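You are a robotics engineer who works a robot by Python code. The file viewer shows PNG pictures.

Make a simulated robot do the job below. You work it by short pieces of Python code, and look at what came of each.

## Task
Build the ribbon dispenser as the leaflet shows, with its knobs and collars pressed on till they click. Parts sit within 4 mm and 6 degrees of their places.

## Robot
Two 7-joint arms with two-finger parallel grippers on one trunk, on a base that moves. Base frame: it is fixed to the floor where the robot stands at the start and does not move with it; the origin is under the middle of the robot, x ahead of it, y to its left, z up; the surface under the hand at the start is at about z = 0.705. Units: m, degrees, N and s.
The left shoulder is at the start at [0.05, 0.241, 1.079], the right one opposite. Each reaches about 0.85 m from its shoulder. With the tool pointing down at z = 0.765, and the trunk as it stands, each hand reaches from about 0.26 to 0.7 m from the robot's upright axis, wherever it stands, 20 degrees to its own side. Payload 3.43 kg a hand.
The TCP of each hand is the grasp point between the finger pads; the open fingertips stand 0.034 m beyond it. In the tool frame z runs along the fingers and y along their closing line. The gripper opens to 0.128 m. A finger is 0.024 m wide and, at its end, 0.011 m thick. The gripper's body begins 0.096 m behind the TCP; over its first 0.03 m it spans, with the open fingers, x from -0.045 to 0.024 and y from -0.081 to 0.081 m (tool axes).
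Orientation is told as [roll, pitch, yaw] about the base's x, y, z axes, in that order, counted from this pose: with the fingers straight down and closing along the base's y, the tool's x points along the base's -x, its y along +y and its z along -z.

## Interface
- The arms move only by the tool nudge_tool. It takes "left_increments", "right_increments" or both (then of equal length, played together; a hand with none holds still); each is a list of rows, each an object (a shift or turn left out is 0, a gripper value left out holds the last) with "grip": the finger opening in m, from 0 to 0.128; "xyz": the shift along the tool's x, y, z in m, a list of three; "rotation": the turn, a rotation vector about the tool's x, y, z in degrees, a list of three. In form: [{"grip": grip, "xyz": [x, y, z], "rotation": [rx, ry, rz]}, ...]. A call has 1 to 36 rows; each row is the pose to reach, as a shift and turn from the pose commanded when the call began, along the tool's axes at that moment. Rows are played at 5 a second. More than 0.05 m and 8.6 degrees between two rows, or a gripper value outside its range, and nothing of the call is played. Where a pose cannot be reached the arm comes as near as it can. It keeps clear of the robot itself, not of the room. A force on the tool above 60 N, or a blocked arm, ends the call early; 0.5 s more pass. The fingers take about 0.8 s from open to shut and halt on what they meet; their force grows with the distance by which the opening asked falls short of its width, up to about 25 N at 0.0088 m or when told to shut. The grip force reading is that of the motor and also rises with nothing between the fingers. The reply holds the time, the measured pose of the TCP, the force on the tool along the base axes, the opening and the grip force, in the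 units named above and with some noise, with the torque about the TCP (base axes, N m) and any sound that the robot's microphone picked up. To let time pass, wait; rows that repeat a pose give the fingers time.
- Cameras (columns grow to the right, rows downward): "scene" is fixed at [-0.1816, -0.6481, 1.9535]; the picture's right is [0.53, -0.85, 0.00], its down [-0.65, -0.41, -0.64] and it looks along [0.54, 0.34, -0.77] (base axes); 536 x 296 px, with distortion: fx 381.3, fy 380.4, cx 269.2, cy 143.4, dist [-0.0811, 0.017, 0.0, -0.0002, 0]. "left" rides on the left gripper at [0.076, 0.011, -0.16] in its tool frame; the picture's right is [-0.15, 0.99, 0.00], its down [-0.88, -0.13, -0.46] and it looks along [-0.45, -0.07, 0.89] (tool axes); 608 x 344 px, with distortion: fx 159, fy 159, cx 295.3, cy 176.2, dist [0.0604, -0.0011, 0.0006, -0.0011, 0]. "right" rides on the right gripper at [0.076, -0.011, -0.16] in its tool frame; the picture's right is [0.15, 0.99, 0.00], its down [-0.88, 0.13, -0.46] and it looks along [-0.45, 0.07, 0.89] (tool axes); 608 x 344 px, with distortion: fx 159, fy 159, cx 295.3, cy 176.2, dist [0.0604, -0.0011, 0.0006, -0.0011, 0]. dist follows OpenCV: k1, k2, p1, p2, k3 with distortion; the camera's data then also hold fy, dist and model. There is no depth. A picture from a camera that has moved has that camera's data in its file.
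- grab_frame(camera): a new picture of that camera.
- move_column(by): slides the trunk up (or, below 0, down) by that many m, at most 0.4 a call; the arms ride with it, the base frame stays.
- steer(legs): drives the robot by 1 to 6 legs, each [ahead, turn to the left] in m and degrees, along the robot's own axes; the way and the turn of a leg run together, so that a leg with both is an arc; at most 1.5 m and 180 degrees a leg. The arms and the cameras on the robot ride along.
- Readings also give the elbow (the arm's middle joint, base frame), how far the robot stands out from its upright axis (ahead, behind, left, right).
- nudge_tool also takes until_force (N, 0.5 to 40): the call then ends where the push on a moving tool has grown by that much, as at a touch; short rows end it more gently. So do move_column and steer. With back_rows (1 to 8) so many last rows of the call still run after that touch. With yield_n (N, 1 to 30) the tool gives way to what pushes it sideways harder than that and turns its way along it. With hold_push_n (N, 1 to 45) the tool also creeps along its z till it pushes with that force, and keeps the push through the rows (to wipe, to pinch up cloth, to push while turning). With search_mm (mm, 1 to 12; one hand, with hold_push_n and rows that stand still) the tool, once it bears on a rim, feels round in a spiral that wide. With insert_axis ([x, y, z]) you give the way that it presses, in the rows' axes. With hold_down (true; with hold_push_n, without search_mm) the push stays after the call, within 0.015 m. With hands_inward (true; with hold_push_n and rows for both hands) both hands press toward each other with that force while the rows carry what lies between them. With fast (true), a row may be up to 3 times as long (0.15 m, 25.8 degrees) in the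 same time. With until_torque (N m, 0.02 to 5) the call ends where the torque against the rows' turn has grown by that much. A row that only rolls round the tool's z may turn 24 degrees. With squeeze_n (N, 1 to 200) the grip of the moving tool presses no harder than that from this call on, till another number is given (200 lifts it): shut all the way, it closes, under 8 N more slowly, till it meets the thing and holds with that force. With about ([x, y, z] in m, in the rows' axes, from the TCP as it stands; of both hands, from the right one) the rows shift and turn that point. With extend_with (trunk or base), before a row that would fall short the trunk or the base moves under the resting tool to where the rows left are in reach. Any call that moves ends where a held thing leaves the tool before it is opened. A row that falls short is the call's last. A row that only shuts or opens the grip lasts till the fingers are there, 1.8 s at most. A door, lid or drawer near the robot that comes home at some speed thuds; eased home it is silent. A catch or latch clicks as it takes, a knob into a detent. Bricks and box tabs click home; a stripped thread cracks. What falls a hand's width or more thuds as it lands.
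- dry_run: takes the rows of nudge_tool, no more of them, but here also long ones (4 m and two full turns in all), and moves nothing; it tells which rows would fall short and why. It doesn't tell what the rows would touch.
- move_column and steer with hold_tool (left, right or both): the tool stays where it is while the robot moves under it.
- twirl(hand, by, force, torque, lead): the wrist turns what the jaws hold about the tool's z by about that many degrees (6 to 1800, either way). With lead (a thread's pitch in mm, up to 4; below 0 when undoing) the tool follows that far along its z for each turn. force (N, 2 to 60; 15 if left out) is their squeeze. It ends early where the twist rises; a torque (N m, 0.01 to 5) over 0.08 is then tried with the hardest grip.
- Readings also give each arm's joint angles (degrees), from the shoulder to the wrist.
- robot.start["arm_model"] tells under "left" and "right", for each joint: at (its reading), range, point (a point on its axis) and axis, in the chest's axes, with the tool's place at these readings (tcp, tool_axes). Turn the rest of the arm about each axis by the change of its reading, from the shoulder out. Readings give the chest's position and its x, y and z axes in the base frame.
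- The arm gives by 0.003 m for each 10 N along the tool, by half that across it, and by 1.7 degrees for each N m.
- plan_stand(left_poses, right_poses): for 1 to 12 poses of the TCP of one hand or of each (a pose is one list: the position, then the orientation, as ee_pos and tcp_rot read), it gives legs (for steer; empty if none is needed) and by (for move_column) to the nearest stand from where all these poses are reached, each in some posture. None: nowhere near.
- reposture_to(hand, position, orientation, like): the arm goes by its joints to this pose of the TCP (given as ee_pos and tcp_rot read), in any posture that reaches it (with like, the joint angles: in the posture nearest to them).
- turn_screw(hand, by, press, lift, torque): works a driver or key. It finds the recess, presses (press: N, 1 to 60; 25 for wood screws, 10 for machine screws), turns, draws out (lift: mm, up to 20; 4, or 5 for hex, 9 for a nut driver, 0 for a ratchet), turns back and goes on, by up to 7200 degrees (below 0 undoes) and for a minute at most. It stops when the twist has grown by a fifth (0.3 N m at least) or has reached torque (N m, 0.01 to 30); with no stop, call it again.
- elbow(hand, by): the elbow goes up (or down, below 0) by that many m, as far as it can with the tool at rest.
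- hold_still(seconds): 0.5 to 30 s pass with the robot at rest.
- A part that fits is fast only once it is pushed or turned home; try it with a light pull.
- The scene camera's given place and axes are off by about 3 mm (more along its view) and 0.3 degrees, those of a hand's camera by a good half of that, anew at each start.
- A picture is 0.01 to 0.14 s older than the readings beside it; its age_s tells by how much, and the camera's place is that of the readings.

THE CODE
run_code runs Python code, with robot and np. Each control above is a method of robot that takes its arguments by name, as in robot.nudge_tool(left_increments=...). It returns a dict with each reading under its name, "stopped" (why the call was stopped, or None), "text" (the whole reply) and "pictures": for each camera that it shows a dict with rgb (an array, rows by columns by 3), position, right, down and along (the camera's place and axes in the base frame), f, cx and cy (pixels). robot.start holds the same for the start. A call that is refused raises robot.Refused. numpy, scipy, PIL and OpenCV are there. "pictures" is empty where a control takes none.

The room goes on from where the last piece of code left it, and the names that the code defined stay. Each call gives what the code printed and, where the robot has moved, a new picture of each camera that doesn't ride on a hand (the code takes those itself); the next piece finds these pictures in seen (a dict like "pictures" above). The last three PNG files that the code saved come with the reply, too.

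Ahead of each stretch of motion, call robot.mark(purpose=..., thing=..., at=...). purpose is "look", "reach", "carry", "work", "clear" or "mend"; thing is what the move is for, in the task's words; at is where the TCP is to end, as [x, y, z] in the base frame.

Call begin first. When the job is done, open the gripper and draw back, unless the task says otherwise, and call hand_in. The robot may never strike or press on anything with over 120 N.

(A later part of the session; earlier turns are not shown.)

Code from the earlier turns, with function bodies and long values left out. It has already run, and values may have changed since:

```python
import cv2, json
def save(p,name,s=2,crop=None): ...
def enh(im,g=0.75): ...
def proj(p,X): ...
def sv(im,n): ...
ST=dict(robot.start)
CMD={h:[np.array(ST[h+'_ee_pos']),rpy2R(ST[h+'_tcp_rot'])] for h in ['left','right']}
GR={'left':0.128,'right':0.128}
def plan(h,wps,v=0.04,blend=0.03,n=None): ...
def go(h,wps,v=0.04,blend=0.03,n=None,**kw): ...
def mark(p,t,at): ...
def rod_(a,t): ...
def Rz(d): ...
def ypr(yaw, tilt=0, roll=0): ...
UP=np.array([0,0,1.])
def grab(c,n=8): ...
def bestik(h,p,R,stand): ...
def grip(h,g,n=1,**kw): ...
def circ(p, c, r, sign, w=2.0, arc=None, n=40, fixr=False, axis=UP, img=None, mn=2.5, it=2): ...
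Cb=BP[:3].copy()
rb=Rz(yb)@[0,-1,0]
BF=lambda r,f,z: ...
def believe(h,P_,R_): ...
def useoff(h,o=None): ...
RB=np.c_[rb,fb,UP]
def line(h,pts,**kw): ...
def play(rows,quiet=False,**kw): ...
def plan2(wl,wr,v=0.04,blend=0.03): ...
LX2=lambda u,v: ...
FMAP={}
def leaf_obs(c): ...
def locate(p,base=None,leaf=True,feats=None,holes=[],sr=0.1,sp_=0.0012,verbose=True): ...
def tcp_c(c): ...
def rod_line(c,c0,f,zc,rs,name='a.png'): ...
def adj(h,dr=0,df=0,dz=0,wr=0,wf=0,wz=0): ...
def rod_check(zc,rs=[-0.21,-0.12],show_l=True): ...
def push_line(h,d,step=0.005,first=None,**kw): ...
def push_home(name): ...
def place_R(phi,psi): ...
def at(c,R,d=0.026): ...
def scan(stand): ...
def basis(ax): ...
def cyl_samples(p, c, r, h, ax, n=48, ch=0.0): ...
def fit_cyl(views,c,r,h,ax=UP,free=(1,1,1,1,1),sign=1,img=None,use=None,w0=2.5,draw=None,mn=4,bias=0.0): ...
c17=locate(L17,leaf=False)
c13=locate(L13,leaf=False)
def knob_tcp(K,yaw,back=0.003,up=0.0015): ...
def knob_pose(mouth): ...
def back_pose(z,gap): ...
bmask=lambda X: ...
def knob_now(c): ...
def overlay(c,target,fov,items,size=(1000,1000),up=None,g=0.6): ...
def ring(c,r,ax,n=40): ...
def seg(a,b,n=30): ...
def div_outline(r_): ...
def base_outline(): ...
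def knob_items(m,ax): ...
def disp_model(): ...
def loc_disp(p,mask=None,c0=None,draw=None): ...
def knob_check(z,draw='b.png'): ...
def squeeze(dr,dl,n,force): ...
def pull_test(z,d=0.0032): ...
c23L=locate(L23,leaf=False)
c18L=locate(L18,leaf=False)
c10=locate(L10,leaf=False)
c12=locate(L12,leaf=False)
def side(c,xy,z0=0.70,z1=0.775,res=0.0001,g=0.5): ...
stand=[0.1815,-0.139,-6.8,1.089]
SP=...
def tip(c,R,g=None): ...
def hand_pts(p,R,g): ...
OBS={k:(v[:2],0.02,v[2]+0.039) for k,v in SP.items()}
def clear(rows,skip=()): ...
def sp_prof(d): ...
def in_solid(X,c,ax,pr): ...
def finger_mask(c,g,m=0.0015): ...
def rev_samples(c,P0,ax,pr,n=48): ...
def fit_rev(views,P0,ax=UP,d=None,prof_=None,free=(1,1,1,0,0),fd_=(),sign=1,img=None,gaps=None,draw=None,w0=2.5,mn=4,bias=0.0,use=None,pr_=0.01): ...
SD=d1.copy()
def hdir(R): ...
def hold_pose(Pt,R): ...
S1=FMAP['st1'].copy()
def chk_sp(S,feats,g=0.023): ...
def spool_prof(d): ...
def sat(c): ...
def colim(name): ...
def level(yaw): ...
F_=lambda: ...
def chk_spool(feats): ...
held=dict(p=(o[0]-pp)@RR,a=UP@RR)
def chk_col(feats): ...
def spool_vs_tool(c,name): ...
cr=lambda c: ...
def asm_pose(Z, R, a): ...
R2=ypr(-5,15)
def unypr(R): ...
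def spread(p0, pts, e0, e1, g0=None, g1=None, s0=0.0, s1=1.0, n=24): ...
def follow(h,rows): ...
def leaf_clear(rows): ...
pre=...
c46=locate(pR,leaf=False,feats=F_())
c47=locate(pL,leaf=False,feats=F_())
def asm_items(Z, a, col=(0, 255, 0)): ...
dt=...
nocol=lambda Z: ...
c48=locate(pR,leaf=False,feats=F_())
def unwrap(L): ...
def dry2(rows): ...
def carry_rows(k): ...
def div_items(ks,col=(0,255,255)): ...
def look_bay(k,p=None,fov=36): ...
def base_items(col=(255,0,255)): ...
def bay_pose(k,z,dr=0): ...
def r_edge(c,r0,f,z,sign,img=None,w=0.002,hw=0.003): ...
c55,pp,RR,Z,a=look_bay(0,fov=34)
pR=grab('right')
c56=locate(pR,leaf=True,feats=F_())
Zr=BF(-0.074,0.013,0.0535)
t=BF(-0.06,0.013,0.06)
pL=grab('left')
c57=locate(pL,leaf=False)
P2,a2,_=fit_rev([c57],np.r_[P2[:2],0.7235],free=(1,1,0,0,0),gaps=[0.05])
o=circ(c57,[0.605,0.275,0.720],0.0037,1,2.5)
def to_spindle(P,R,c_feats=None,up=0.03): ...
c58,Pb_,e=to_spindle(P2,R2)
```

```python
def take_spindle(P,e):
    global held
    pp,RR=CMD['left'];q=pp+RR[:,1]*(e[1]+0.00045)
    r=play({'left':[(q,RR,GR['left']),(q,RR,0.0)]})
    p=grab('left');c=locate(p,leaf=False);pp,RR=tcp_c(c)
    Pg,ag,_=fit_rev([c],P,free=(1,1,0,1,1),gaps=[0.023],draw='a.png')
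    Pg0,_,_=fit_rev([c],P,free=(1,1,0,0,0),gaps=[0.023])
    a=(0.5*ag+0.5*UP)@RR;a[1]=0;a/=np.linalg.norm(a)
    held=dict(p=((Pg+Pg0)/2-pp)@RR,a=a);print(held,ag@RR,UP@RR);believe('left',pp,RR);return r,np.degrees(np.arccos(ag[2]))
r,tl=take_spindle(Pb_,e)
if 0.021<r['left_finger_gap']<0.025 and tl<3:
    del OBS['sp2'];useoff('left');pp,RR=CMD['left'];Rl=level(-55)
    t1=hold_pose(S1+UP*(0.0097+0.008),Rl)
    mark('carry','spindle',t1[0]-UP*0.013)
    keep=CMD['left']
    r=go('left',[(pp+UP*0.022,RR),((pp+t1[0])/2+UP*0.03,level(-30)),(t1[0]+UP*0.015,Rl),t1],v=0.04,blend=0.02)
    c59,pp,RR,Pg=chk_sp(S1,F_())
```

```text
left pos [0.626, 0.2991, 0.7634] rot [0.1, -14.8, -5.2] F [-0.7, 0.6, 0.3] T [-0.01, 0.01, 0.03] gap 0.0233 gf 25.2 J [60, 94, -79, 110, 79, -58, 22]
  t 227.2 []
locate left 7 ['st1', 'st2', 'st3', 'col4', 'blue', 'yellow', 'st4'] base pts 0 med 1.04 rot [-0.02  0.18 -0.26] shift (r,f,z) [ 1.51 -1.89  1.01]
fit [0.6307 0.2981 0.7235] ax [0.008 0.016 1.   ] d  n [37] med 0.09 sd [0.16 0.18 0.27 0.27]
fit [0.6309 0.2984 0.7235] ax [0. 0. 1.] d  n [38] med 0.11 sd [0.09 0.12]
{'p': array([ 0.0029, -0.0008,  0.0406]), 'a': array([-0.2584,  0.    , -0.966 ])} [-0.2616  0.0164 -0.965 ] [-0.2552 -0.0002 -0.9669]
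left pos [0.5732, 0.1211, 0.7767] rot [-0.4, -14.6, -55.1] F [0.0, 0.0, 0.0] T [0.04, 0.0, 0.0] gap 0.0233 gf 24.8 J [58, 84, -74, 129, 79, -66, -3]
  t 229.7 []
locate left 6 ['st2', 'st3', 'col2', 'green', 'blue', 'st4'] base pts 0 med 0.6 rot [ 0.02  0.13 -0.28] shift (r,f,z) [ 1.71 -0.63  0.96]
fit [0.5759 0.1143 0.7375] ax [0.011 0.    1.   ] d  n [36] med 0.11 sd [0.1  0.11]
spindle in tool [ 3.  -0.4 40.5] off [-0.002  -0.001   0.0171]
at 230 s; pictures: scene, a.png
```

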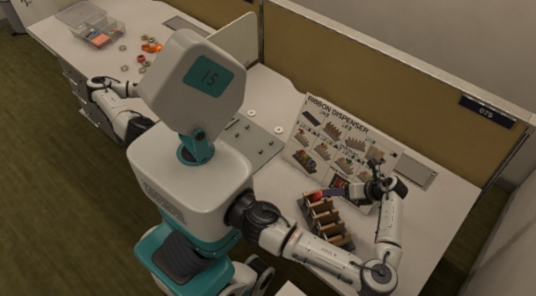

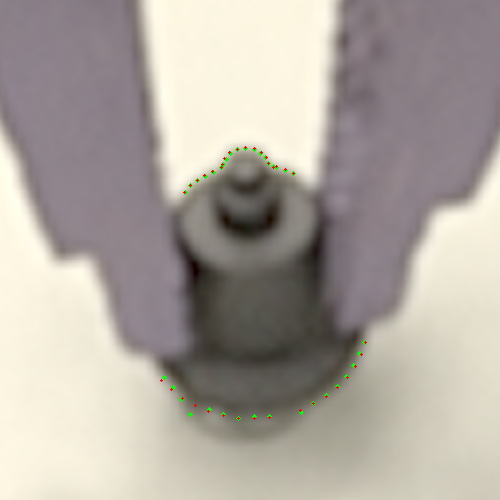

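```python
def seat_spindle(pp,RR,Pg):
    believe('left',pp,RR);held['p']=(Pg-pp)@RR
    d=(S1-Pg)*[1,1,0];H=Pg[2]-S1[2]-0.0042
    r=line('left',[pp+d-UP*z for z in (0.002,H-0.0075,H-0.0035,H,H+0.0025)],until_force=3)
    return chk_sp(S1,F_())
c60,pp,RR,Pg=seat_spindle(pp,RR,Pg)
```

```text
left pos [0.5753, 0.1221, 0.7648] rot [-0.4, -14.8, -54.9] F [-0.1, 0.5, 0.1] T [-0.02, 0.0, 0.0] gap 0.0233 gf 24.8 J [56, 83, -74, 127, 77, -64, -3]
  t 231.4 ["stopped in row 5 (left hand): the force on the tool changed by as much as was asked; the commanded pose now lies on the row's line, as far along as the tool got"]
locate left 6 ['st2', 'st3', 'col2', 'green', 'blue', 'st4'] base pts 0 med 0.84 rot [ 0.02  0.11 -0.32] shift (r,f,z) [ 1.12 -0.11  2.49]
fit [0.5777 0.1156 0.7244] ax [0.01  0.001 1.   ] d  n [38] med 0.1 sd [0.09 0.1 ]
spindle in tool [ 3.  -0.5 40.5] off [-0.0002  0.0003  0.0041]
at 231 s; pictures: scene, a.png
```

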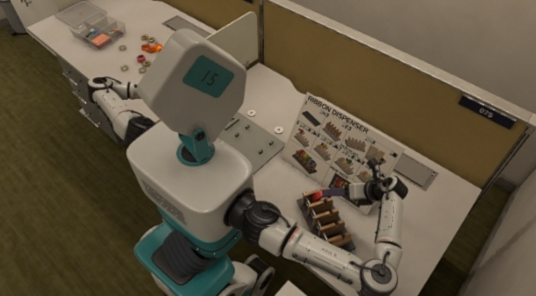

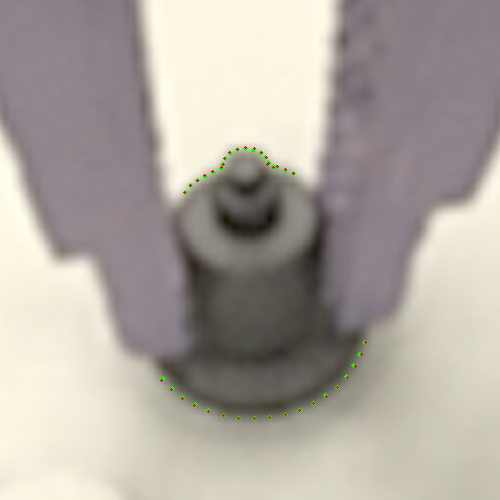

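```python
believe('left',pp,RR);SPN=Pg.copy();SPN[2]=0.7245;OBS['stp']=(S1[:2],0.012,0.762)
def to_spool(name,R,mid=None):
    P=FMAP[name].copy()
    mark('clear','spindle',CMD['left'][0]+UP*0.05)
    r=grip('left',0.04);useoff('left');pp,RR=CMD['left']
    tg=tip(P-UP*0.017+hdir(R)*0.001,R,0.086)
    w=[(pp+UP*0.052,RR,0.045)]+([mid] if mid else [])+[(tg[0]+UP*0.055,R,0.09),(tg[0]+UP*0.02,R,0.088),tg]
    rows={'left':plan('left',w,0.035,0.025)}
    print(clear(rows['left'][3:],skip=(name,)),clear(rows['left'][:-1],skip=[k for k in OBS if k!=name]),len(rows['left']))
    return rows,P
def at_spool(name,P):
    p=grab('left');c=locate(p,leaf=False,feats=[k for k in F_() if k!=name]);pp,RR=tcp_c(c)
    o=circ(c,P,0.0122,1,3.0);e=(o[0]-UP*0.009-pp)@RR;print(o,'spool in tool',(e*1000).round(1));believe('left',pp,RR)
    sv(overlay(c,P,45,[(ring(o[0],o[1],UP),(255,0,0))],(700,700),up=np.array(c['down'])),'a.png');return c,o[0],e
Ry=ypr(-60,10)
rows,P=to_spool('yellow',Ry)
if dry2(rows):
    mark('reach','yellow spool',rows['left'][-1][0]);r=play(rows);c61,P,e=at_spool('yellow',P)
```

```text
left pos [0.5753, 0.1221, 0.7648] rot [-0.4, -14.8, -54.9] F [0.4, 0.5, 0.0] T [0.03, 0.0, -0.02] gap 0.0395 gf 0.1 J [56, 83, -74, 127, 77, -64, -3]
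  t 232.2 []
{'blue': 21, 'stp': 52, 'z': 19} {'yellow': 10, 'z': 32} 9
every row is in reach
left pos [0.5146, 0.2768, 0.7526] rot [-0.2, -9.7, -60.1] F [-0.6, 0.5, 1.0] T [-0.01, 0.02, 0.01] gap 0.0866 gf 0.0 J [55, 106, -82, 121, 91, -55, -40]
  t 234.5 []
locate left 2 ['st3', 'blue'] base pts 0 med 0.5 rot [-0.01 -0.04 -0.05] shift (r,f,z) [ 1.3  -0.74  1.04]
(array([0.5188, 0.2738, 0.738 ]), np.float64(0.012377348978910699), np.float64(0.08742025775345288), np.float64(1.0)) spool in tool [-1.1  3.6 24.3]
at 235 s; pictures: scene, a.png
```

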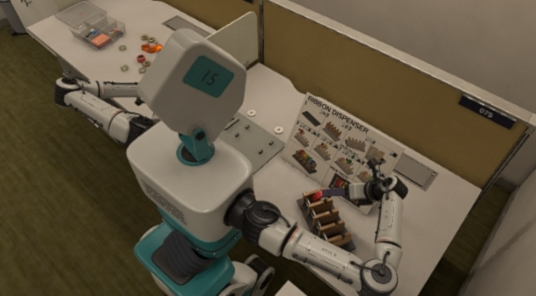

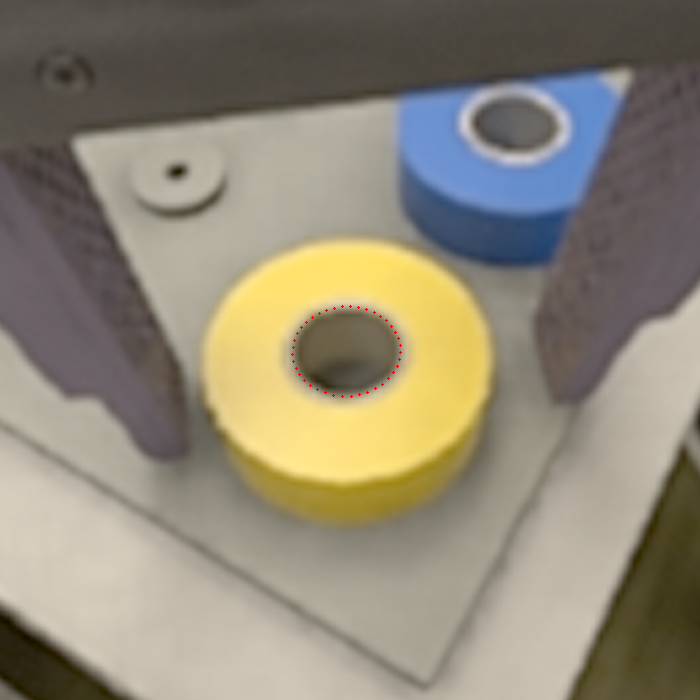

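```python
def take_spool(name,P,e):
    global held
    pp,RR=CMD['left'];q=pp+RR@[e[0]+0.001,e[1]+0.00045,0];q[2]=pp[2]
    r=play({'left':[(q,RR,GR['left']),(q,RR,0.0)]})
    p=grab('left');c=locate(p,leaf=False,feats=[k for k in F_() if k!=name]);pp,RR=tcp_c(c)
    o=circ(c,P,0.0122,1,2.5);a=UP@RR;print(o,a);a[1]=0;a/=np.linalg.norm(a)
    held=dict(p=(o[0]-pp)@RR,a=a);print(held);believe('left',pp,RR);del FMAP[name],OBS[name];return r
def over_spindle(name,yaw,mids=None):
    useoff('left');pp,RR=CMD['left'];Rl=level(yaw)
    t1=hold_pose(np.r_[SPN[:2],0.7245+0.0366+0.010+0.024],Rl);u=(t1[0]-pp)*[1,1,0];u/=np.linalg.norm(u)
    w=[(pp+UP*0.05,RR),(t1[0]-u*0.06+UP*0.008,Rl),(t1[0]+UP*0.006,Rl),t1]
    rows={'left':plan('left',w,0.04,0.03)}
    if not dry2(rows): return
    mark('carry',name+' spool',t1[0]-UP*0.046);r=play(rows)
    p=grab('left');c=locate(p,leaf=False,feats=F_());pp,RR=tcp_c(c);a=RR@held['a']
    o=circ(c,pp+RR@held['p'],0.0122,1,2.0,axis=a);print(o,((o[0]-pp)@RR*1000).round(1),a,'off',(o[0]-SPN).round(4))
    sv(overlay(c,SPN+UP*0.03,45,[(ring(SPN,SD[0],UP),(0,255,0)),(ring(SPN-UP*SD[1],SD[0],UP),(0,255,0)),(ring(o[0],0.0122,a),(0,0,255)),(ring(o[0]-a*0.024,0.0328,a),(0,0,255))],(800,800),up=np.array(c['down'])),'b.png')
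    believe('left',pp,RR);held['p']=(o[0]-pp)@RR;return c,o[0]
r=take_spool('yellow',P,e)
if 0.06<r['left_finger_gap']<0.07: c62,T=over_spindle('yellow',-60)
```

```text
left pos [0.5185, 0.2794, 0.7546] rot [-0.3, -9.7, -60.2] F [0.2, 0.7, -0.1] T [0.02, 0.06, 0.01] gap 0.0641 gf 24.8 J [55, 105, -82, 120, 92, -56, -40]
  t 235.8 []
locate left 1 ['st3'] base pts 0 med 0.21 rot [-0.02 -0.03  0.01] shift (r,f,z) [ 2.21 -0.28  0.51]
(array([0.5196, 0.2745, 0.738 ]), np.float64(0.01245977663840393), np.float64(0.08763470029657465), np.float64(1.0)) [-0.1679 -0.0066 -0.9858]
{'p': array([-0.0019, -0.0004,  0.016 ]), 'a': array([-0.1679,  0.    , -0.9858])}
every row is in reach
left pos [0.5748, 0.1187, 0.8081] rot [-0.3, -9.7, -60.2] F [-0.9, 0.8, -1.2] T [0.03, -0.01, -0.06] gap 0.0641 gf 25.1 J [59, 79, -66, 128, 83, -79, -6]
  t 237.7 []
locate left 7 ['st2', 'st3', 'col2', 'col3', 'green', 'blue', 'st4'] base pts 0 med 0.82 rot [ 0.04  0.21 -0.15] shift (r,f,z) [ 1.15 -1.07  1.38]
(array([0.5759, 0.1141, 0.7925]), np.float64(0.012564522333498534), np.float64(0.10263398188698182), np.float64(0.875)) [-1.5 -0.4 16. ] [0.0037 0.0026 1.    ] off [-0.0018 -0.0015  0.068 ]
at 238 s; pictures: scene, b.png
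```

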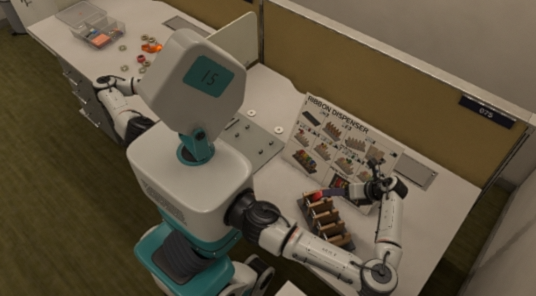

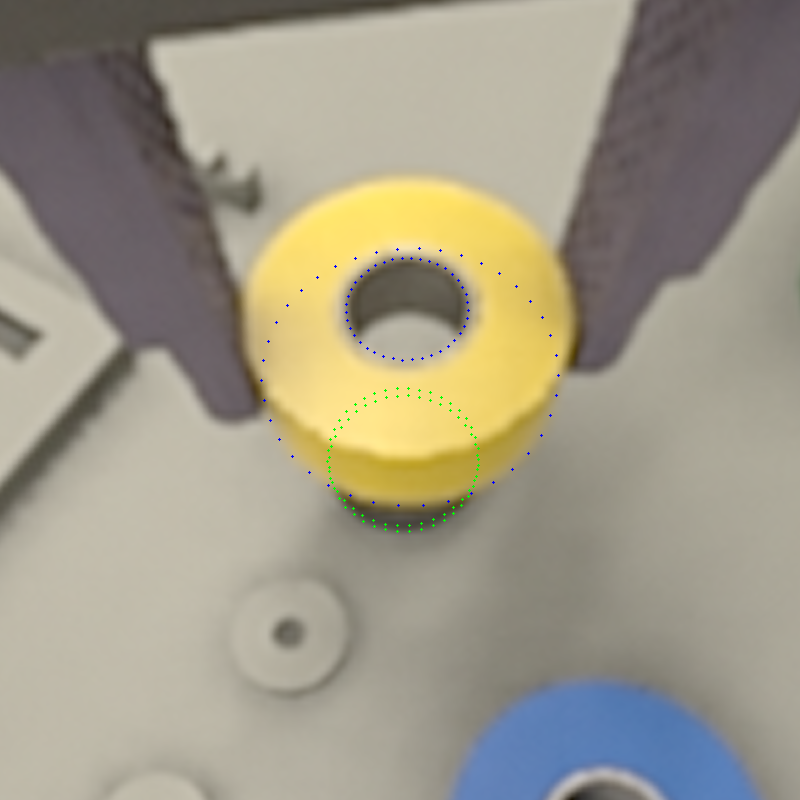

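```python
def seat_spool(T,k=0.85):
    pp,RR=CMD['left'];d=(SPN-T)*[1,1,0]*k;H=T[2]-(SPN[2]+0.024)
    r=line('left',[pp+d-UP*z for z in np.r_[np.linspace(0.005,H-0.002,9),H+0.0025]],until_force=3)
    return chk_spool(F_())
c63,pp,RR=seat_spool(T)
```

```text
left pos [0.5774, 0.1218, 0.7644] rot [-0.2, -9.7, -60.1] F [1.2, -0.4, 0.4] T [0.01, -0.02, -0.02] gap 0.0641 gf 25.2 J [54, 78, -69, 125, 77, -73, -7]
  t 240.7 ["stopped in row 10 (left hand): the force on the tool changed by as much as was asked; the commanded pose now lies on the row's line, as far along as the tool got"]
locate left 4 ['st2', 'st3', 'col2', 'blue'] base pts 0 med 0.48 rot [ 0.03  0.06 -0.29] shift (r,f,z) [ 0.21 -1.16  1.93]
top [0.578  0.1164 0.7493] rel [0.0003 0.0008 0.0248] [0.005 0.003 1.   ]
at 241 s; pictures: scene, b.png
```

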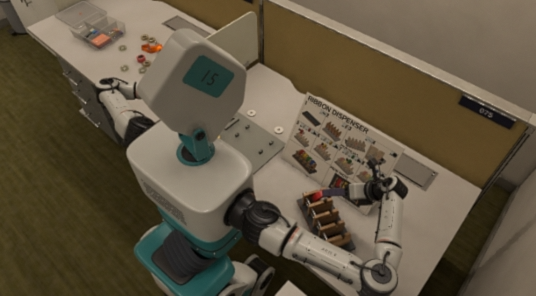

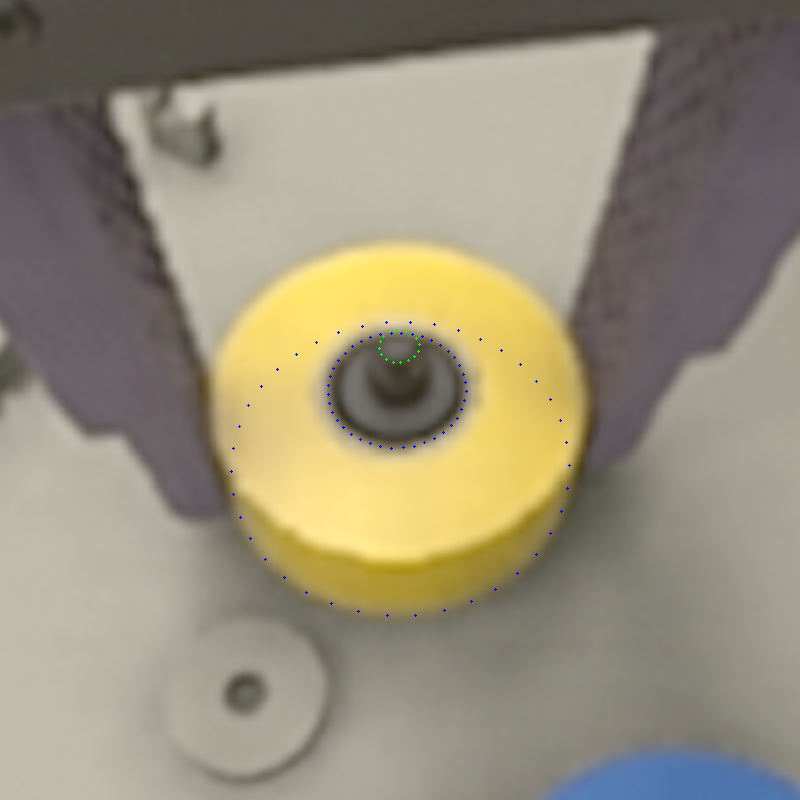

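```python
believe('left',pp,RR);OBS['st']=(S1[:2],0.034,0.751);OBS['stp']=(S1[:2],0.006,0.762)
def to_collar(n,R,name,mid=None):
    pp,RR=CMD['left']
    mark('clear',name+' spool',pp+UP*0.045)
    r=grip('left',0.08);useoff('left');pp,RR=CMD['left']
    hv=tip(FMAP[n]+UP*0.018,R,0.062);u=(hv[0]-pp)*[1,1,0];u/=np.linalg.norm(u)
    w=[(pp+UP*0.045+u*0.005,RR,0.08)]+([mid] if mid else [])+[(hv[0]+UP*0.035-u*0.025,R,0.062),hv]
    rows={'left':plan('left',w,0.042,0.03)}
    print(clear(rows['left'][1:]),leaf_clear(rows['left']),len(rows['left']));return rows
Rc_=ypr(-99.5,0)
rows=to_collar('col2',Rc_,'yellow')
if dry2(rows):
    mark('reach','collar',rows['left'][-1][0]);r=play(rows);print(ST['stands out'],ST['left_elbow'])
    p=grab('left');c64=locate(p,leaf=True,feats=F_());pp,RR=tcp_c(c64)
    save(p['rgb'][::-1,::-1].copy(),'l.png',2.5)
    print(pp-CMD['left'][0])
    print(circ(c64,FMAP['col2'],0.0055,1),circ(c64,FMAP['col2'],0.0201,-1))
```

```text
left pos [0.5774, 0.1218, 0.7644] rot [-0.3, -9.7, -60.1] F [-0.1, 0.3, -0.4] T [0.01, 0.0, 0.0] gap 0.0801 gf 0.0 J [54, 78, -69, 125, 77, -73, -7]
  t 241.4 []
{'green': 31, 'stp': 19, 'st': 24, 'z': 32} 213 10
every row is in reach
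left pos [0.3954, -0.131, 0.7649] rot [-0.2, -0.3, -99.9] F [0.8, 0.3, -0.9] T [-0.02, 0.01, 0.0] gap 0.0659 gf 0.1 J [66, 16, -93, 134, 67, -98, 23]
  t 244.1 []
[0.456, 0.28, 0.371, 0.605] [0.546, 0.1301, 0.9611]
locate left 20 ['col2'] base pts 0 med 0.28 rot [ 0.04 -0.04  0.04] shift (r,f,z) [ 1.53  1.32 -0.41]
[-0.0035 -0.0017 -0.0023]
(array([ 0.4   , -0.1299,  0.7136]), np.float64(0.005578784178284032), np.float64(0.010875495258402128), np.float64(1.0)) (array([ 0.3998, -0.13  ,  0.7136]), np.float64(0.019835140660160164), np.float64(0.09254978327907107), np.float64(1.0))
at 244 s; pictures: scene, l.png
```

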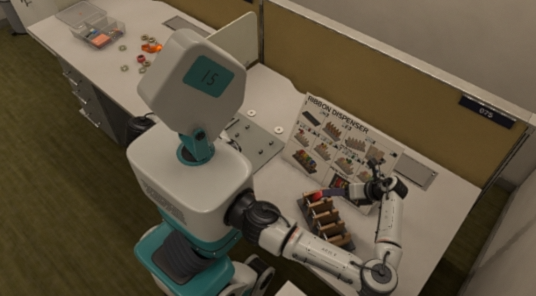

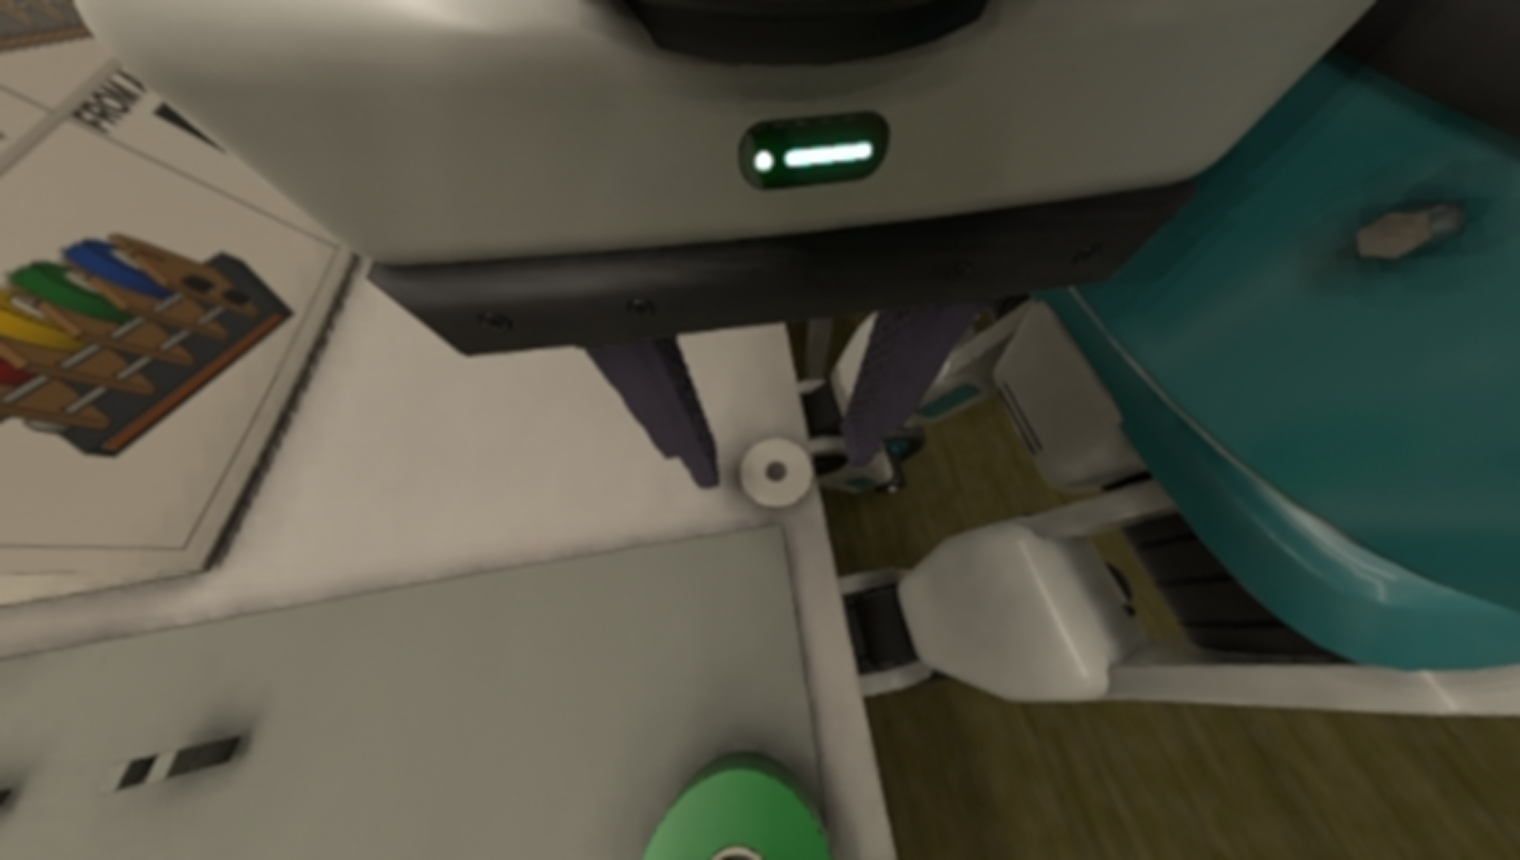

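```python
def down_collar(c,n,R,leaf=False):
    Cc=circ(c,FMAP[n],0.0055,1)[0];believe('left',*tcp_c(c))
    tg=tip(Cc-UP*0.005,R,0.052);mark('reach','collar',tg[0])
    r=play({'left':[(tg[0]+UP*z,R,0.052) for z in (0.015,0.007,0.002,0)]},until_force=4)
    p=grab('left');c=locate(p,leaf=leaf,feats=F_());pp,RR=tcp_c(c)
    o=circ(c,Cc,0.0055,1);e=(o[0]-pp)@RR;print(o,'collar in tool',(e*1000).round(1),RR[:,2]);believe('left',pp,RR)
    sv(overlay(c,Cc,30,[],(700,700),up=np.array(c['down'])),'a.png');return c,o[0],e
c65,Cc,e=down_collar(c64,'col2',Rc_,True)
```

```text
left pos [0.401, -0.1297, 0.7434] rot [0.2, 0.1, -99.3] F [0.0, -0.3, -0.8] T [-0.03, -0.02, -0.01] gap 0.0518 gf 0.0 J [65, 17, -96, 132, 63, -96, 22]
  t 245.4 []
locate left 12 ['col2'] base pts 0 med 0.25 rot [ 0.09 -0.   -0.01] shift (r,f,z) [0.41 1.62 0.55]
(array([ 0.4   , -0.13  ,  0.7136]), np.float64(0.005713887736733643), np.float64(0.008329049023949792), np.float64(1.0)) collar in tool [-0.1 -1.1 28.9] [ 0.0038  0.0026 -1.    ]
at 245 s; pictures: scene, a.png
```

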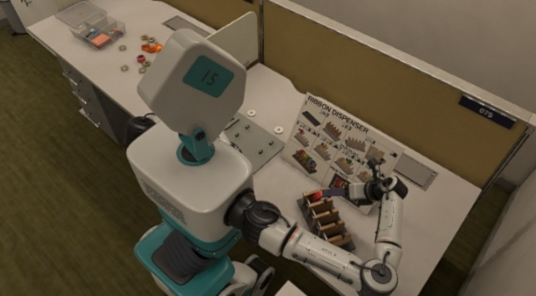

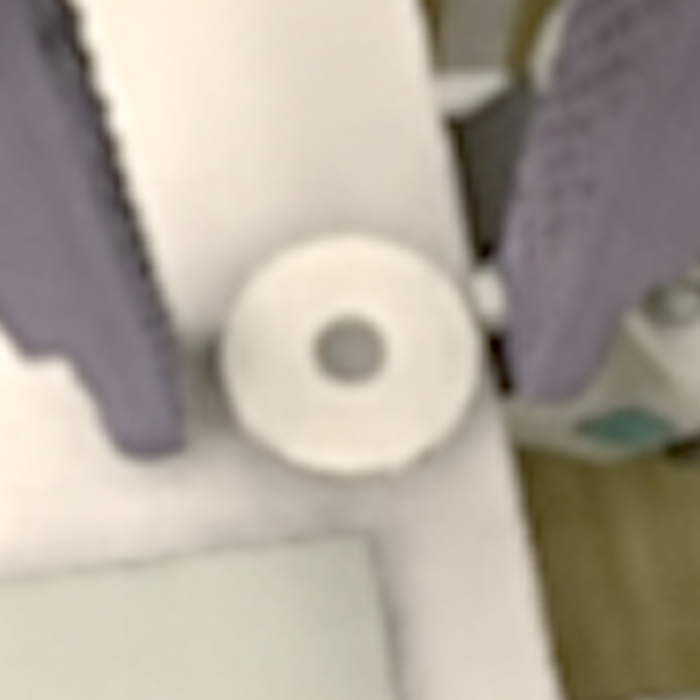

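```python
def take_collar(n,Cc,e,leaf=False):
    global held
    pp,RR=CMD['left'];dz=np.clip(e[2]-0.0293,-0.001,0.0025);q=pp+RR@[e[0],e[1]+0.0004,dz]
    r=play({'left':[(q,RR,GR['left']),(q,RR,0.0)]})
    p=grab('left');c=locate(p,leaf=leaf,feats=F_());pp,RR=tcp_c(c)
    o=circ(c,Cc,0.0055,1);print(o,'collar in tool',((o[0]-pp)@RR*1000).round(1))
    held=dict(p=(o[0]-pp)@RR,a=UP@RR);del FMAP[n];believe('left',pp,RR);return r
def over_seat(yaw,name,mid=None):
    useoff('left');pp,RR=CMD['left'];Rl=Rz(yaw-unypr(RR@rod_([0,1,0],-0.5))[0])@RR
    t1=hold_pose(np.r_[SPN[:2],0.7611+0.0065+0.006],Rl);u=(t1[0]-pp)*[1,1,0];u/=np.linalg.norm(u)
    w=[(pp+UP*0.06+u*0.01,RR)]+([mid] if mid else [])+[(t1[0]+UP*0.014-u*0.025,Rl),t1]
    rows={'left':plan('left',w,0.04,0.025)};print(clear(rows['left'][:-2]),np.round(unypr(Rl@rod_([0,1,0],-0.5))))
    if not dry2(rows): return
    mark('carry','collar',t1[0]-UP*0.017);r=play(rows)
    p=grab('left');c=locate(p,leaf=False,feats=F_());pp,RR=tcp_c(c);a=RR@held['a']
    o=circ(c,pp+RR@held['p'],0.0055,1,axis=a);print(o,((o[0]-pp)@RR*1000).round(1),a,'off',(o[0]-SPN).round(4))
    Ps,_,_=fit_rev([c],SPN+UP*0.0243,UP,d=[0.0326,0.0235],prof_=spool_prof,free=(1,1,0,0,0),sign=-1,img=colim(name),gaps=[0.0385],use=lambda c,X,N:N@(c['position']-SPN)>0)
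    sv(overlay(c,SPN+UP*0.035,30,[(ring(Ps,0.0328,UP),(0,0,255)),(ring(SPN+UP*(SD[3]+SD[5]+SD[7]),SD[6],UP,16),(0,255,0))],(800,800),up=np.array(c['down'])),'b.png')
    believe('left',pp,RR);return c,o[0],Ps
SPN[:2]=[0.5779,0.1159]
r=take_collar('col2',Cc,e,True)
if 0.037<r['left_finger_gap']<0.041: c66,T,Ps=over_seat(-55,'yellow',mid=([0.50,-0.02,0.82],ypr(-78,0)))
```

```text
left pos [0.4016, -0.1279, 0.7428] rot [0.2, 0.1, -99.3] F [-0.4, -0.2, -0.6] T [-0.01, -0.04, 0.0] gap 0.0382 gf 24.9 J [65, 18, -96, 132, 63, -96, 22]
  t 246.5 []
locate left 12 ['col2'] base pts 0 med 0.2 rot [ 0.11 -0.02  0.04] shift (r,f,z) [0.5  0.32 0.58]
(array([ 0.4   , -0.13  ,  0.7136]), np.float64(0.005742088873697023), np.float64(0.08331755034694303), np.float64(1.0)) collar in tool [-0.9 -0.4 29.1]
{'green': 44, 'stp': 37, 'st': 32, 'z': 35} [-55.  29.   0.]
every row is in reach
left pos [0.5769, 0.1175, 0.8008] rot [0.1, 0.1, -55.5] F [-0.9, 0.0, -0.1] T [0.0, -0.04, 0.0] gap 0.0382 gf 24.8 J [71, 71, -79, 124, 81, -88, 4]
  t 248.9 []
locate left 5 ['st2', 'st3', 'green', 'blue', 'st4'] base pts 0 med 0.38 rot [ 0.04  0.07 -0.17] shift (r,f,z) [ 1.68 -0.57 -0.22]
(array([0.5758, 0.117 , 0.7712]), np.float64(0.0054085322744909965), np.float64(0.09850564268785314), np.float64(1.0)) [-0.9 -0.3 29.1] [-0.      0.0008  1.    ] off [-0.0021  0.0011  0.0467]
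fit [0.5782 0.1155 0.7488] ax [0. 0. 1.] d  n [38] med 0.2 sd [0.13 0.14]
at 249 s; pictures: scene, b.png
```

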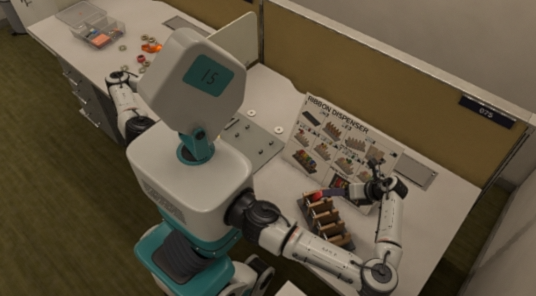

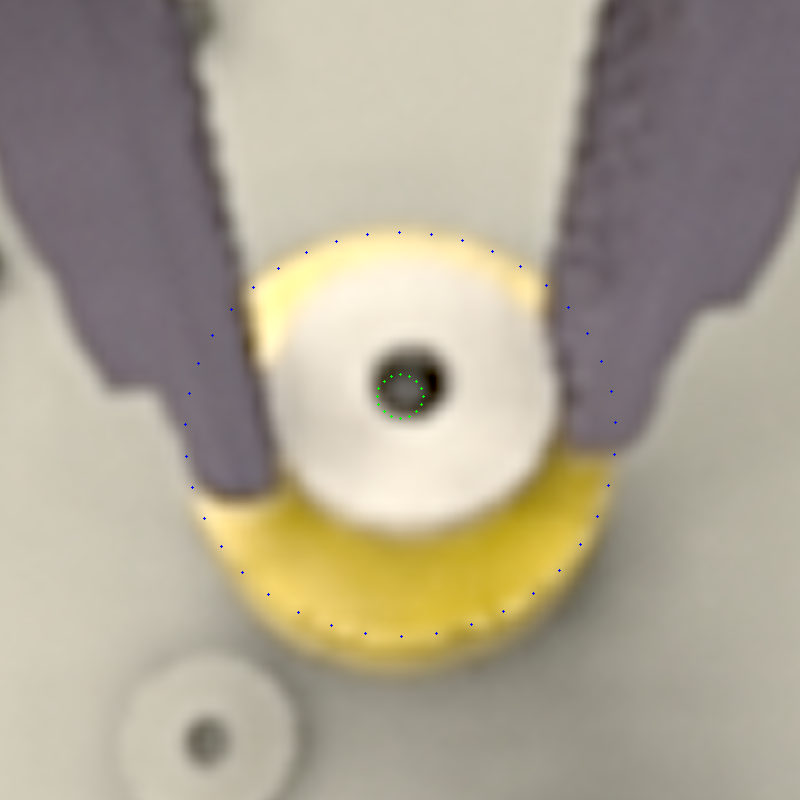

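```python
def press_collar(T,Ps,k=0.95):
    pp,RR=CMD['left'];d=((SPN+Ps)/2-T)*[1,1,0]*k;H=T[2]-0.7574
    mark('work','collar',pp+d-UP*H)
    r=line('left',[pp+d-UP*z for z in (0.001,H-0.0095,H-0.007,H-0.0045,H-0.002,H,H+0.002,H+0.004,H+0.006)],until_force=14)
    return (r,)+chk_col(F_())
r,c67,pp,RR=press_collar(T,Ps)
```

```text
left pos [0.5779, 0.1156, 0.7864] rot [0.1, 0.3, -55.7] F [0.7, 0.1, 2.5] T [-0.01, -0.02, -0.01] gap 0.0386 gf 25.4 J [69, 70, -80, 123, 79, -86, 4]
  t 251.5 ['heard: snap', "stopped in row 9 (left hand): the force on the tool changed by as much as was asked; the commanded pose now lies on the row's line, as far along as the tool got"]
locate left 5 ['st2', 'st3', 'green', 'blue', 'st4'] base pts 0 med 0.44 rot [ 0.12  0.23 -0.17] shift (r,f,z) [ 0.65 -0.82  0.07]
top [0.5778 0.1149 0.7577] rel [-0.0001 -0.001   0.0332] [-0.001  0.     1.   ]
rim (array([0.5779, 0.1149, 0.7577]), np.float64(0.019936342342991128), np.float64(0.10943933181140647), np.float64(0.9)) [-1.  -0.3 29.1]
at 251 s; pictures: scene, b.png
```

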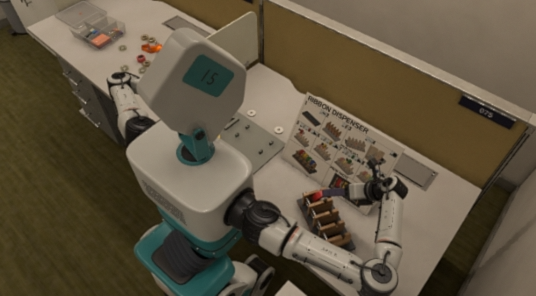

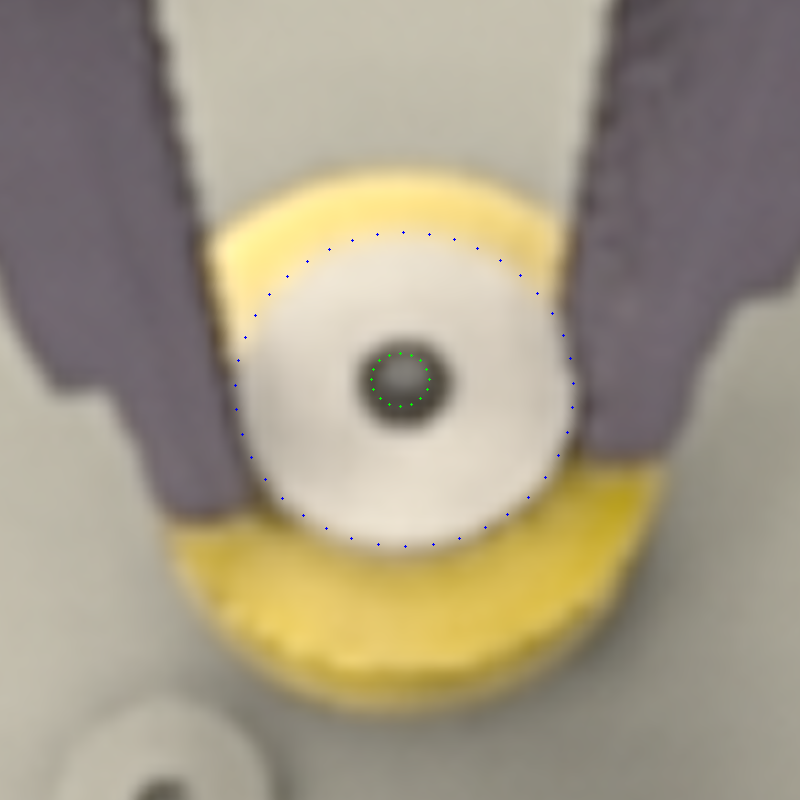

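```python
def pull_test(c0,name):
    pp,RR=tcp_c(c0);believe('left',pp,RR);mark('work','collar',pp+UP*0.004)
    r=line('left',[pp+UP*0.002,pp+UP*0.0042])
    c,pp,RR=chk_col(F_());print(spool_vs_tool(c0,name),spool_vs_tool(c,name));believe('left',pp,RR)
    cr=lambda c:cv2.resize(c['fl'][::-1,::-1][150:230,275:355],None,fx=7,fy=7,interpolation=cv2.INTER_CUBIC)
    a,b=cr(c0),cr(c);sv(np.hstack([enh(a),enh(b),np.clip(128+4*(b-a),0,255).astype(np.uint8)]),'b.png');return c
c68=pull_test(c67,'yellow')
for n in ('sp3','sp4'):
    vs=[c for c in (c46,c48,c10,c12,c13,c17,c23L,c18L) if np.isfinite(proj(c,SP[n])).all()];print(n,[proj(c,SP[n]).round() for c in vs])
for n,yts in [('sp3',[(50,25),(60,22),(70,20),(80,18),(60,28)]),('sp4',[(10,20),(25,20),(35,20),(45,22)])]:
  for yaw,tilt in yts:
    R=ypr(yaw,tilt);rw=[tip(SP[n]+UP*z,R,0.05) for z in (0.007,0.055)];print(n,yaw,tilt,clear(rw,skip=(n,)),[(lambda b:(b[0].round().astype(int).tolist(),round(b[1]*1000),b[2][3].round(2)))(bestik('left',x[0],R,stand)) for x in rw])
```

```text
left pos [0.5783, 0.1153, 0.79] rot [0.1, 0.3, -55.7] F [-0.4, 0.2, -0.6] T [-0.01, -0.03, 0.0] gap 0.0386 gf 25.3 J [70, 70, -79, 123, 80, -87, 4]
  t 252.4 []
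locate left 5 ['st2', 'st3', 'green', 'blue', 'st4'] base pts 0 med 0.39 rot [ 0.06  0.18 -0.14] shift (r,f,z) [ 2.51 -0.83  0.47]
top [0.5779 0.1147 0.7613] rel [ 0.     -0.0012  0.0368] [0.001 0.001 1.   ]
rim (array([0.578 , 0.1146, 0.7613]), np.float64(0.019940774927191915), np.float64(0.12643848593986842), np.float64(0.9)) [-1.  -0.3 29.1]
fit [0.5783 0.1148 0.7497] ax [0. 0. 1.] d  n [42] med 0.11 sd [0.09 0.1 ]
fit [0.5783 0.1147 0.7533] ax [0. 0. 1.] d  n [43] med 0.1 sd [0.08 0.1 ]
[-1.33 -0.06 37.08] [-1.16 -0.02 37.08]
sp3 [array([229., 158.]), array([224., 165.]), array([355., 179.]), array([328., 181.]), array([ 482., -465.]), array([ 339., -409.]), array([454., 103.]), array([ 618., -342.])]
sp4 [array([192., 150.]), array([183., 156.]), array([329., 207.]), array([305., 208.]), array([ 557., -243.]), array([ 442., -202.]), array([463., 144.]), array([ 597., -140.])]
sp3 50 25 {'sp4': 24, 'screen': 6, 'z': 17} [([61, 50, -64, 70, 48, -79, 76], 0, array([0.48, 0.3 , 0.99])), ([65, 52, -63, 73, 50, -85, 75], 0, array([0.48, 0.3 , 1.01]))]
sp3 60 22 {'sp4': 20, 'screen': 11, 'z': 18} [([64, 46, -64, 62, 50, -83, 81], 0, array([0.49, 0.28, 1.  ])), ([68, 48, -64, 65, 51, -89, 80], 0, array([0.49, 0.29, 1.01]))]
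sp3 70 20 {'sp4': 18, 'screen': 16, 'z': 18} [([66, 42, -65, 54, 51, -86, 87], 0, array([0.51, 0.26, 1.  ])), ([70, 44, -64, 58, 52, -91, 86], 0, array([0.51, 0.27, 1.02]))]
sp3 80 18 {'sp4': 21, 'screen': 22, 'z': 18} [([69, 38, -64, 46, 52, -87, 92], 0, array([0.52, 0.24, 1.  ])), ([72, 40, -64, 50, 53, -93, 92], 0, array([0.52, 0.25, 1.02]))]
sp3 60 28 {'sp4': 19, 'screen': 11, 'z': 16} [([62, 46, -66, 67, 44, -83, 87], 0, array([0.49, 0.28, 0.99])), ([67, 48, -65, 71, 45, -89, 86], 0, array([0.49, 0.29, 1.01]))]
sp4 10 20 {'sp3': 18, 'screen': 25, 'z': 18} [([65, 42, -63, 55, 61, -70, 27], 0, array([0.5 , 0.26, 1.  ])), ([69, 44, -62, 58, 61, -75, 28], 0, array([0.5 , 0.27, 1.01]))]
sp4 25 20 {'sp3': 21, 'screen': 34, 'z': 18} [([66, 40, -64, 54, 56, -73, 45], 0, array([0.51, 0.25, 1.  ])), ([70, 41, -63, 57, 57, -78, 45], 0, array([0.51, 0.26, 1.02]))]
sp4 35 20 {'sp3': 25, 'screen': 42, 'z': 18} [([68, 37, -65, 51, 53, -75, 55], 0, array([0.52, 0.24, 1.  ])), ([72, 39, -65, 54, 54, -81, 55], 0, array([0.52, 0.24, 1.02]))]
sp4 45 22 {'sp3': 26, 'screen': 55, 'z': 18} [([68, 34, -67, 49, 49, -77, 67], 0, array([0.53, 0.22, 1.  ])), ([72, 36, -66, 53, 51, -83, 66], 0, array([0.53, 0.23, 1.02]))]
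at 252 s; pictures: scene, b.png
```

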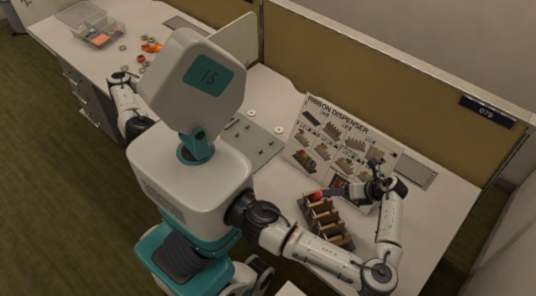

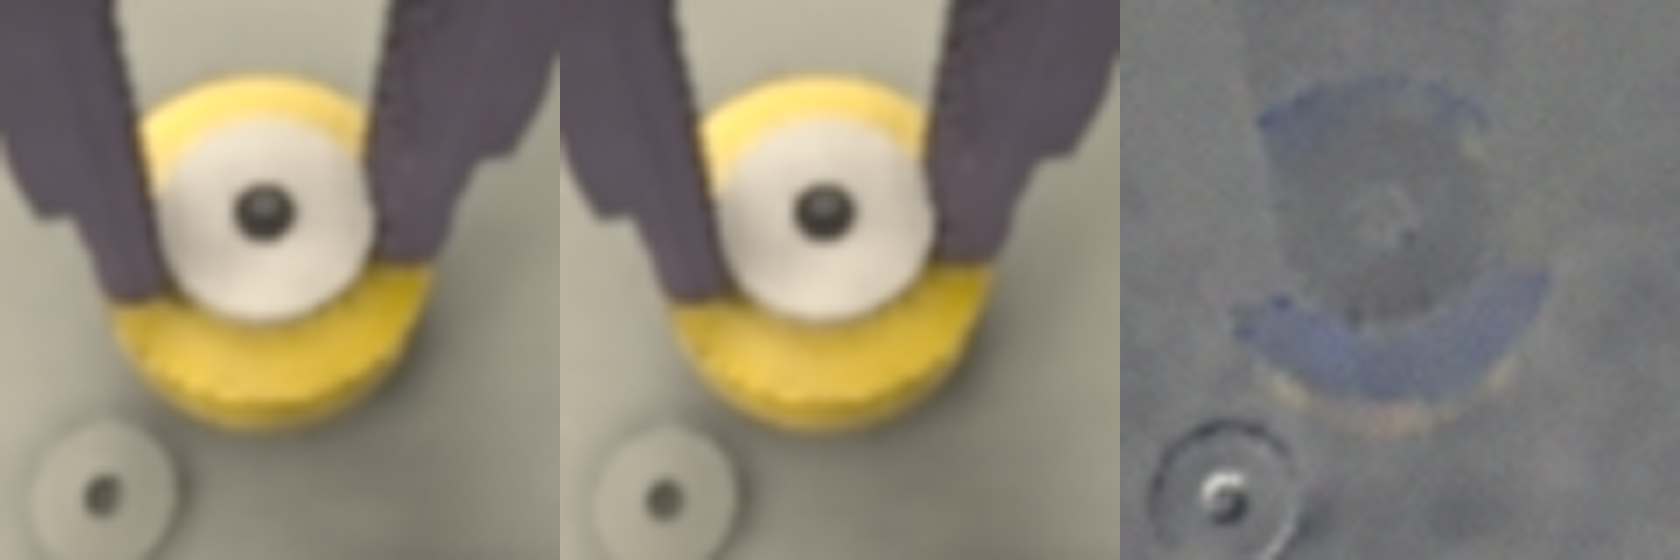

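```python
def hand_over(wl_fn,name):
    pp,RR=CMD['left']
    mark('work','collar',pp-UP*0.003);r=line('left',[pp-UP*0.0033],quiet=True)
    mark('clear','collar',pp+UP*0.04);r=grip('left',0.054)
    useoff('left');useoff('right');pp,RR=CMD['left'];p0,R0=CMD['right']
    wl=wl_fn(pp,RR)
    wr=spread(p0,[p0+UP*0.02+[0.02,0.03,0],[0.585,-0.28,0.895],[0.565,-0.05,0.85],pre],unypr(R0),[70,55,0],GR['right'],0.088,0.0,0.93)
    rows=plan2(wl,wr,0.047,0.04);print(len(rows['left']),clear(rows['left'][5:]),clear(rows['right']),leaf_clear(rows['right']),leaf_clear(rows['left']))
    print('hands apart',round(min(np.linalg.norm(hand_pts(*a)[:,None]-hand_pts(*b)[None],axis=2).min() for a,b in zip(rows['left'],rows['right']))*1000))
    return rows
Rp=ypr(70,55);Z0=np.array([0.578,0.1153,0.7370]);pg,_=asm_pose(Z0,Rp,UP);pre=pg-Rp[:,2]*0.045
R4=ypr(35,20);hv=tip(np.r_[SP['sp4'][:2],0.775]-hdir(R4)*0.008,R4,0.05)
rows=hand_over(lambda pp,RR:[(pp+UP*0.05,RR,0.054),(hv[0]+[-0.04,-0.02,0.03],R4,0.05),hv],'yellow')
ok=dry2(rows)
```

```text
left pos [0.5799, 0.1154, 0.7881] rot [0.1, 0.3, -55.7] F [-0.1, -0.3, 0.0] T [0.0, 0.0, -0.01] gap 0.0543 gf 0.0 J [69, 70, -79, 123, 79, -87, 4]
  t 253.5 []
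29 {'sp3': 37, 'sp4': 20, 'stp': 42, 'st': 51, 'screen': 48} {'green': 46, 'blue': 52, 'stp': 45, 'st': 22, 'z': 49} 88 257
hands apart 169
every row is in reach
at 254 s; pictures: scene
```

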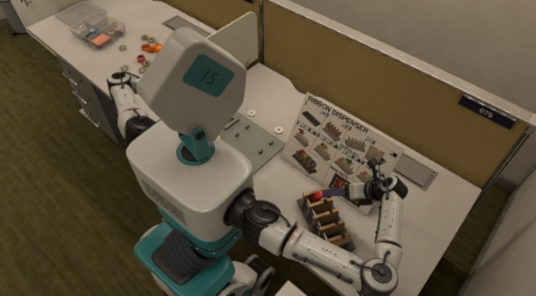

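```python
def disp_clear(rows):
    m=9
    for p_,R,g in rows:
        Y=(hand_pts(p_,R,g)-Cb)@RB;m=min(m,np.linalg.norm(np.maximum(np.c_[abs(Y[:,0])-0.105,abs(Y[:,1])-0.05,Y[:,2]-0.087],0),axis=1).min())
    return round(m*1000)
def asm_from_right(name,Zc,gap):
    pR=grab('right');c=locate(pR,leaf=False,feats=F_());pp,RR=tcp_c(c)
    Pt2,_,_=fit_rev([c],Zc+UP*0.012,UP,d=dt,prof_=spool_prof,free=(1,1,1,0,0),sign=-1,img=colim(name),use=nocol(Zc),gaps=[gap],pr_=0.001,w0=3.5)
    Z=Pt2-UP*0.012;e=(Z-pp)@RR;print('in tool',(e*1000).round(1))
    sv(overlay(c,Z,30,asm_items(Z,UP),(900,700),up=UP),'b.png');believe('right',pp,RR);return c,Z,e
dc=disp_clear(rows['right']);print(dc)
if ok and dc>12:
    mark('reach','yellow spool',pre);r=play(rows);print(ST['right_elbow'],ST['left_elbow'])
    c69,Zc,e=asm_from_right('yellow',Z0,0.088)
    pL=grab('left');save(pL['rgb'][::-1,::-1].copy(),'l.png',2.5);c70=locate(pL,leaf=False,feats=F_())
```

```text
22
left pos [0.871, 0.2051, 0.8029] rot [0.2, -20.0, 34.9] F [0.2, 1.7, -0.2] T [0.03, 0.01, 0.02] gap 0.0506 gf 0.1 J [75, 41, -73, 58, 60, -79, 59]
right pos [0.5569, 0.0603, 0.7785] rot [0.1, -55.4, 70.0] F [-0.1, -0.5, 0.5] T [-0.01, 0.01, 0.02] gap 0.088 gf 0.1 J [66, 4, -100, 99, -149, 34, -139]
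  t 260.1 []
[0.4818, -0.4177, 0.9567] [0.5201, 0.2534, 1.0309]
locate right 2 ['col3', 'green'] base pts 0 med 0.14 rot [-0.01  0.02  0.02] shift (r,f,z) [-1.29 -0.97  0.71]
fit [0.5795 0.1152 0.749 ] ax [0. 0. 1.] d  n [62] med 0.1 sd [0.14 0.38 0.17]
in tool [ 2.  -3.  72.4]
locate left 1 ['col3'] base pts 0 med 0.23 rot [ 0.03 -0.02  0.  ] shift (r,f,z) [ 1.48 -0.17  0.2 ]
at 260 s; pictures: scene, b.png, l.png
```

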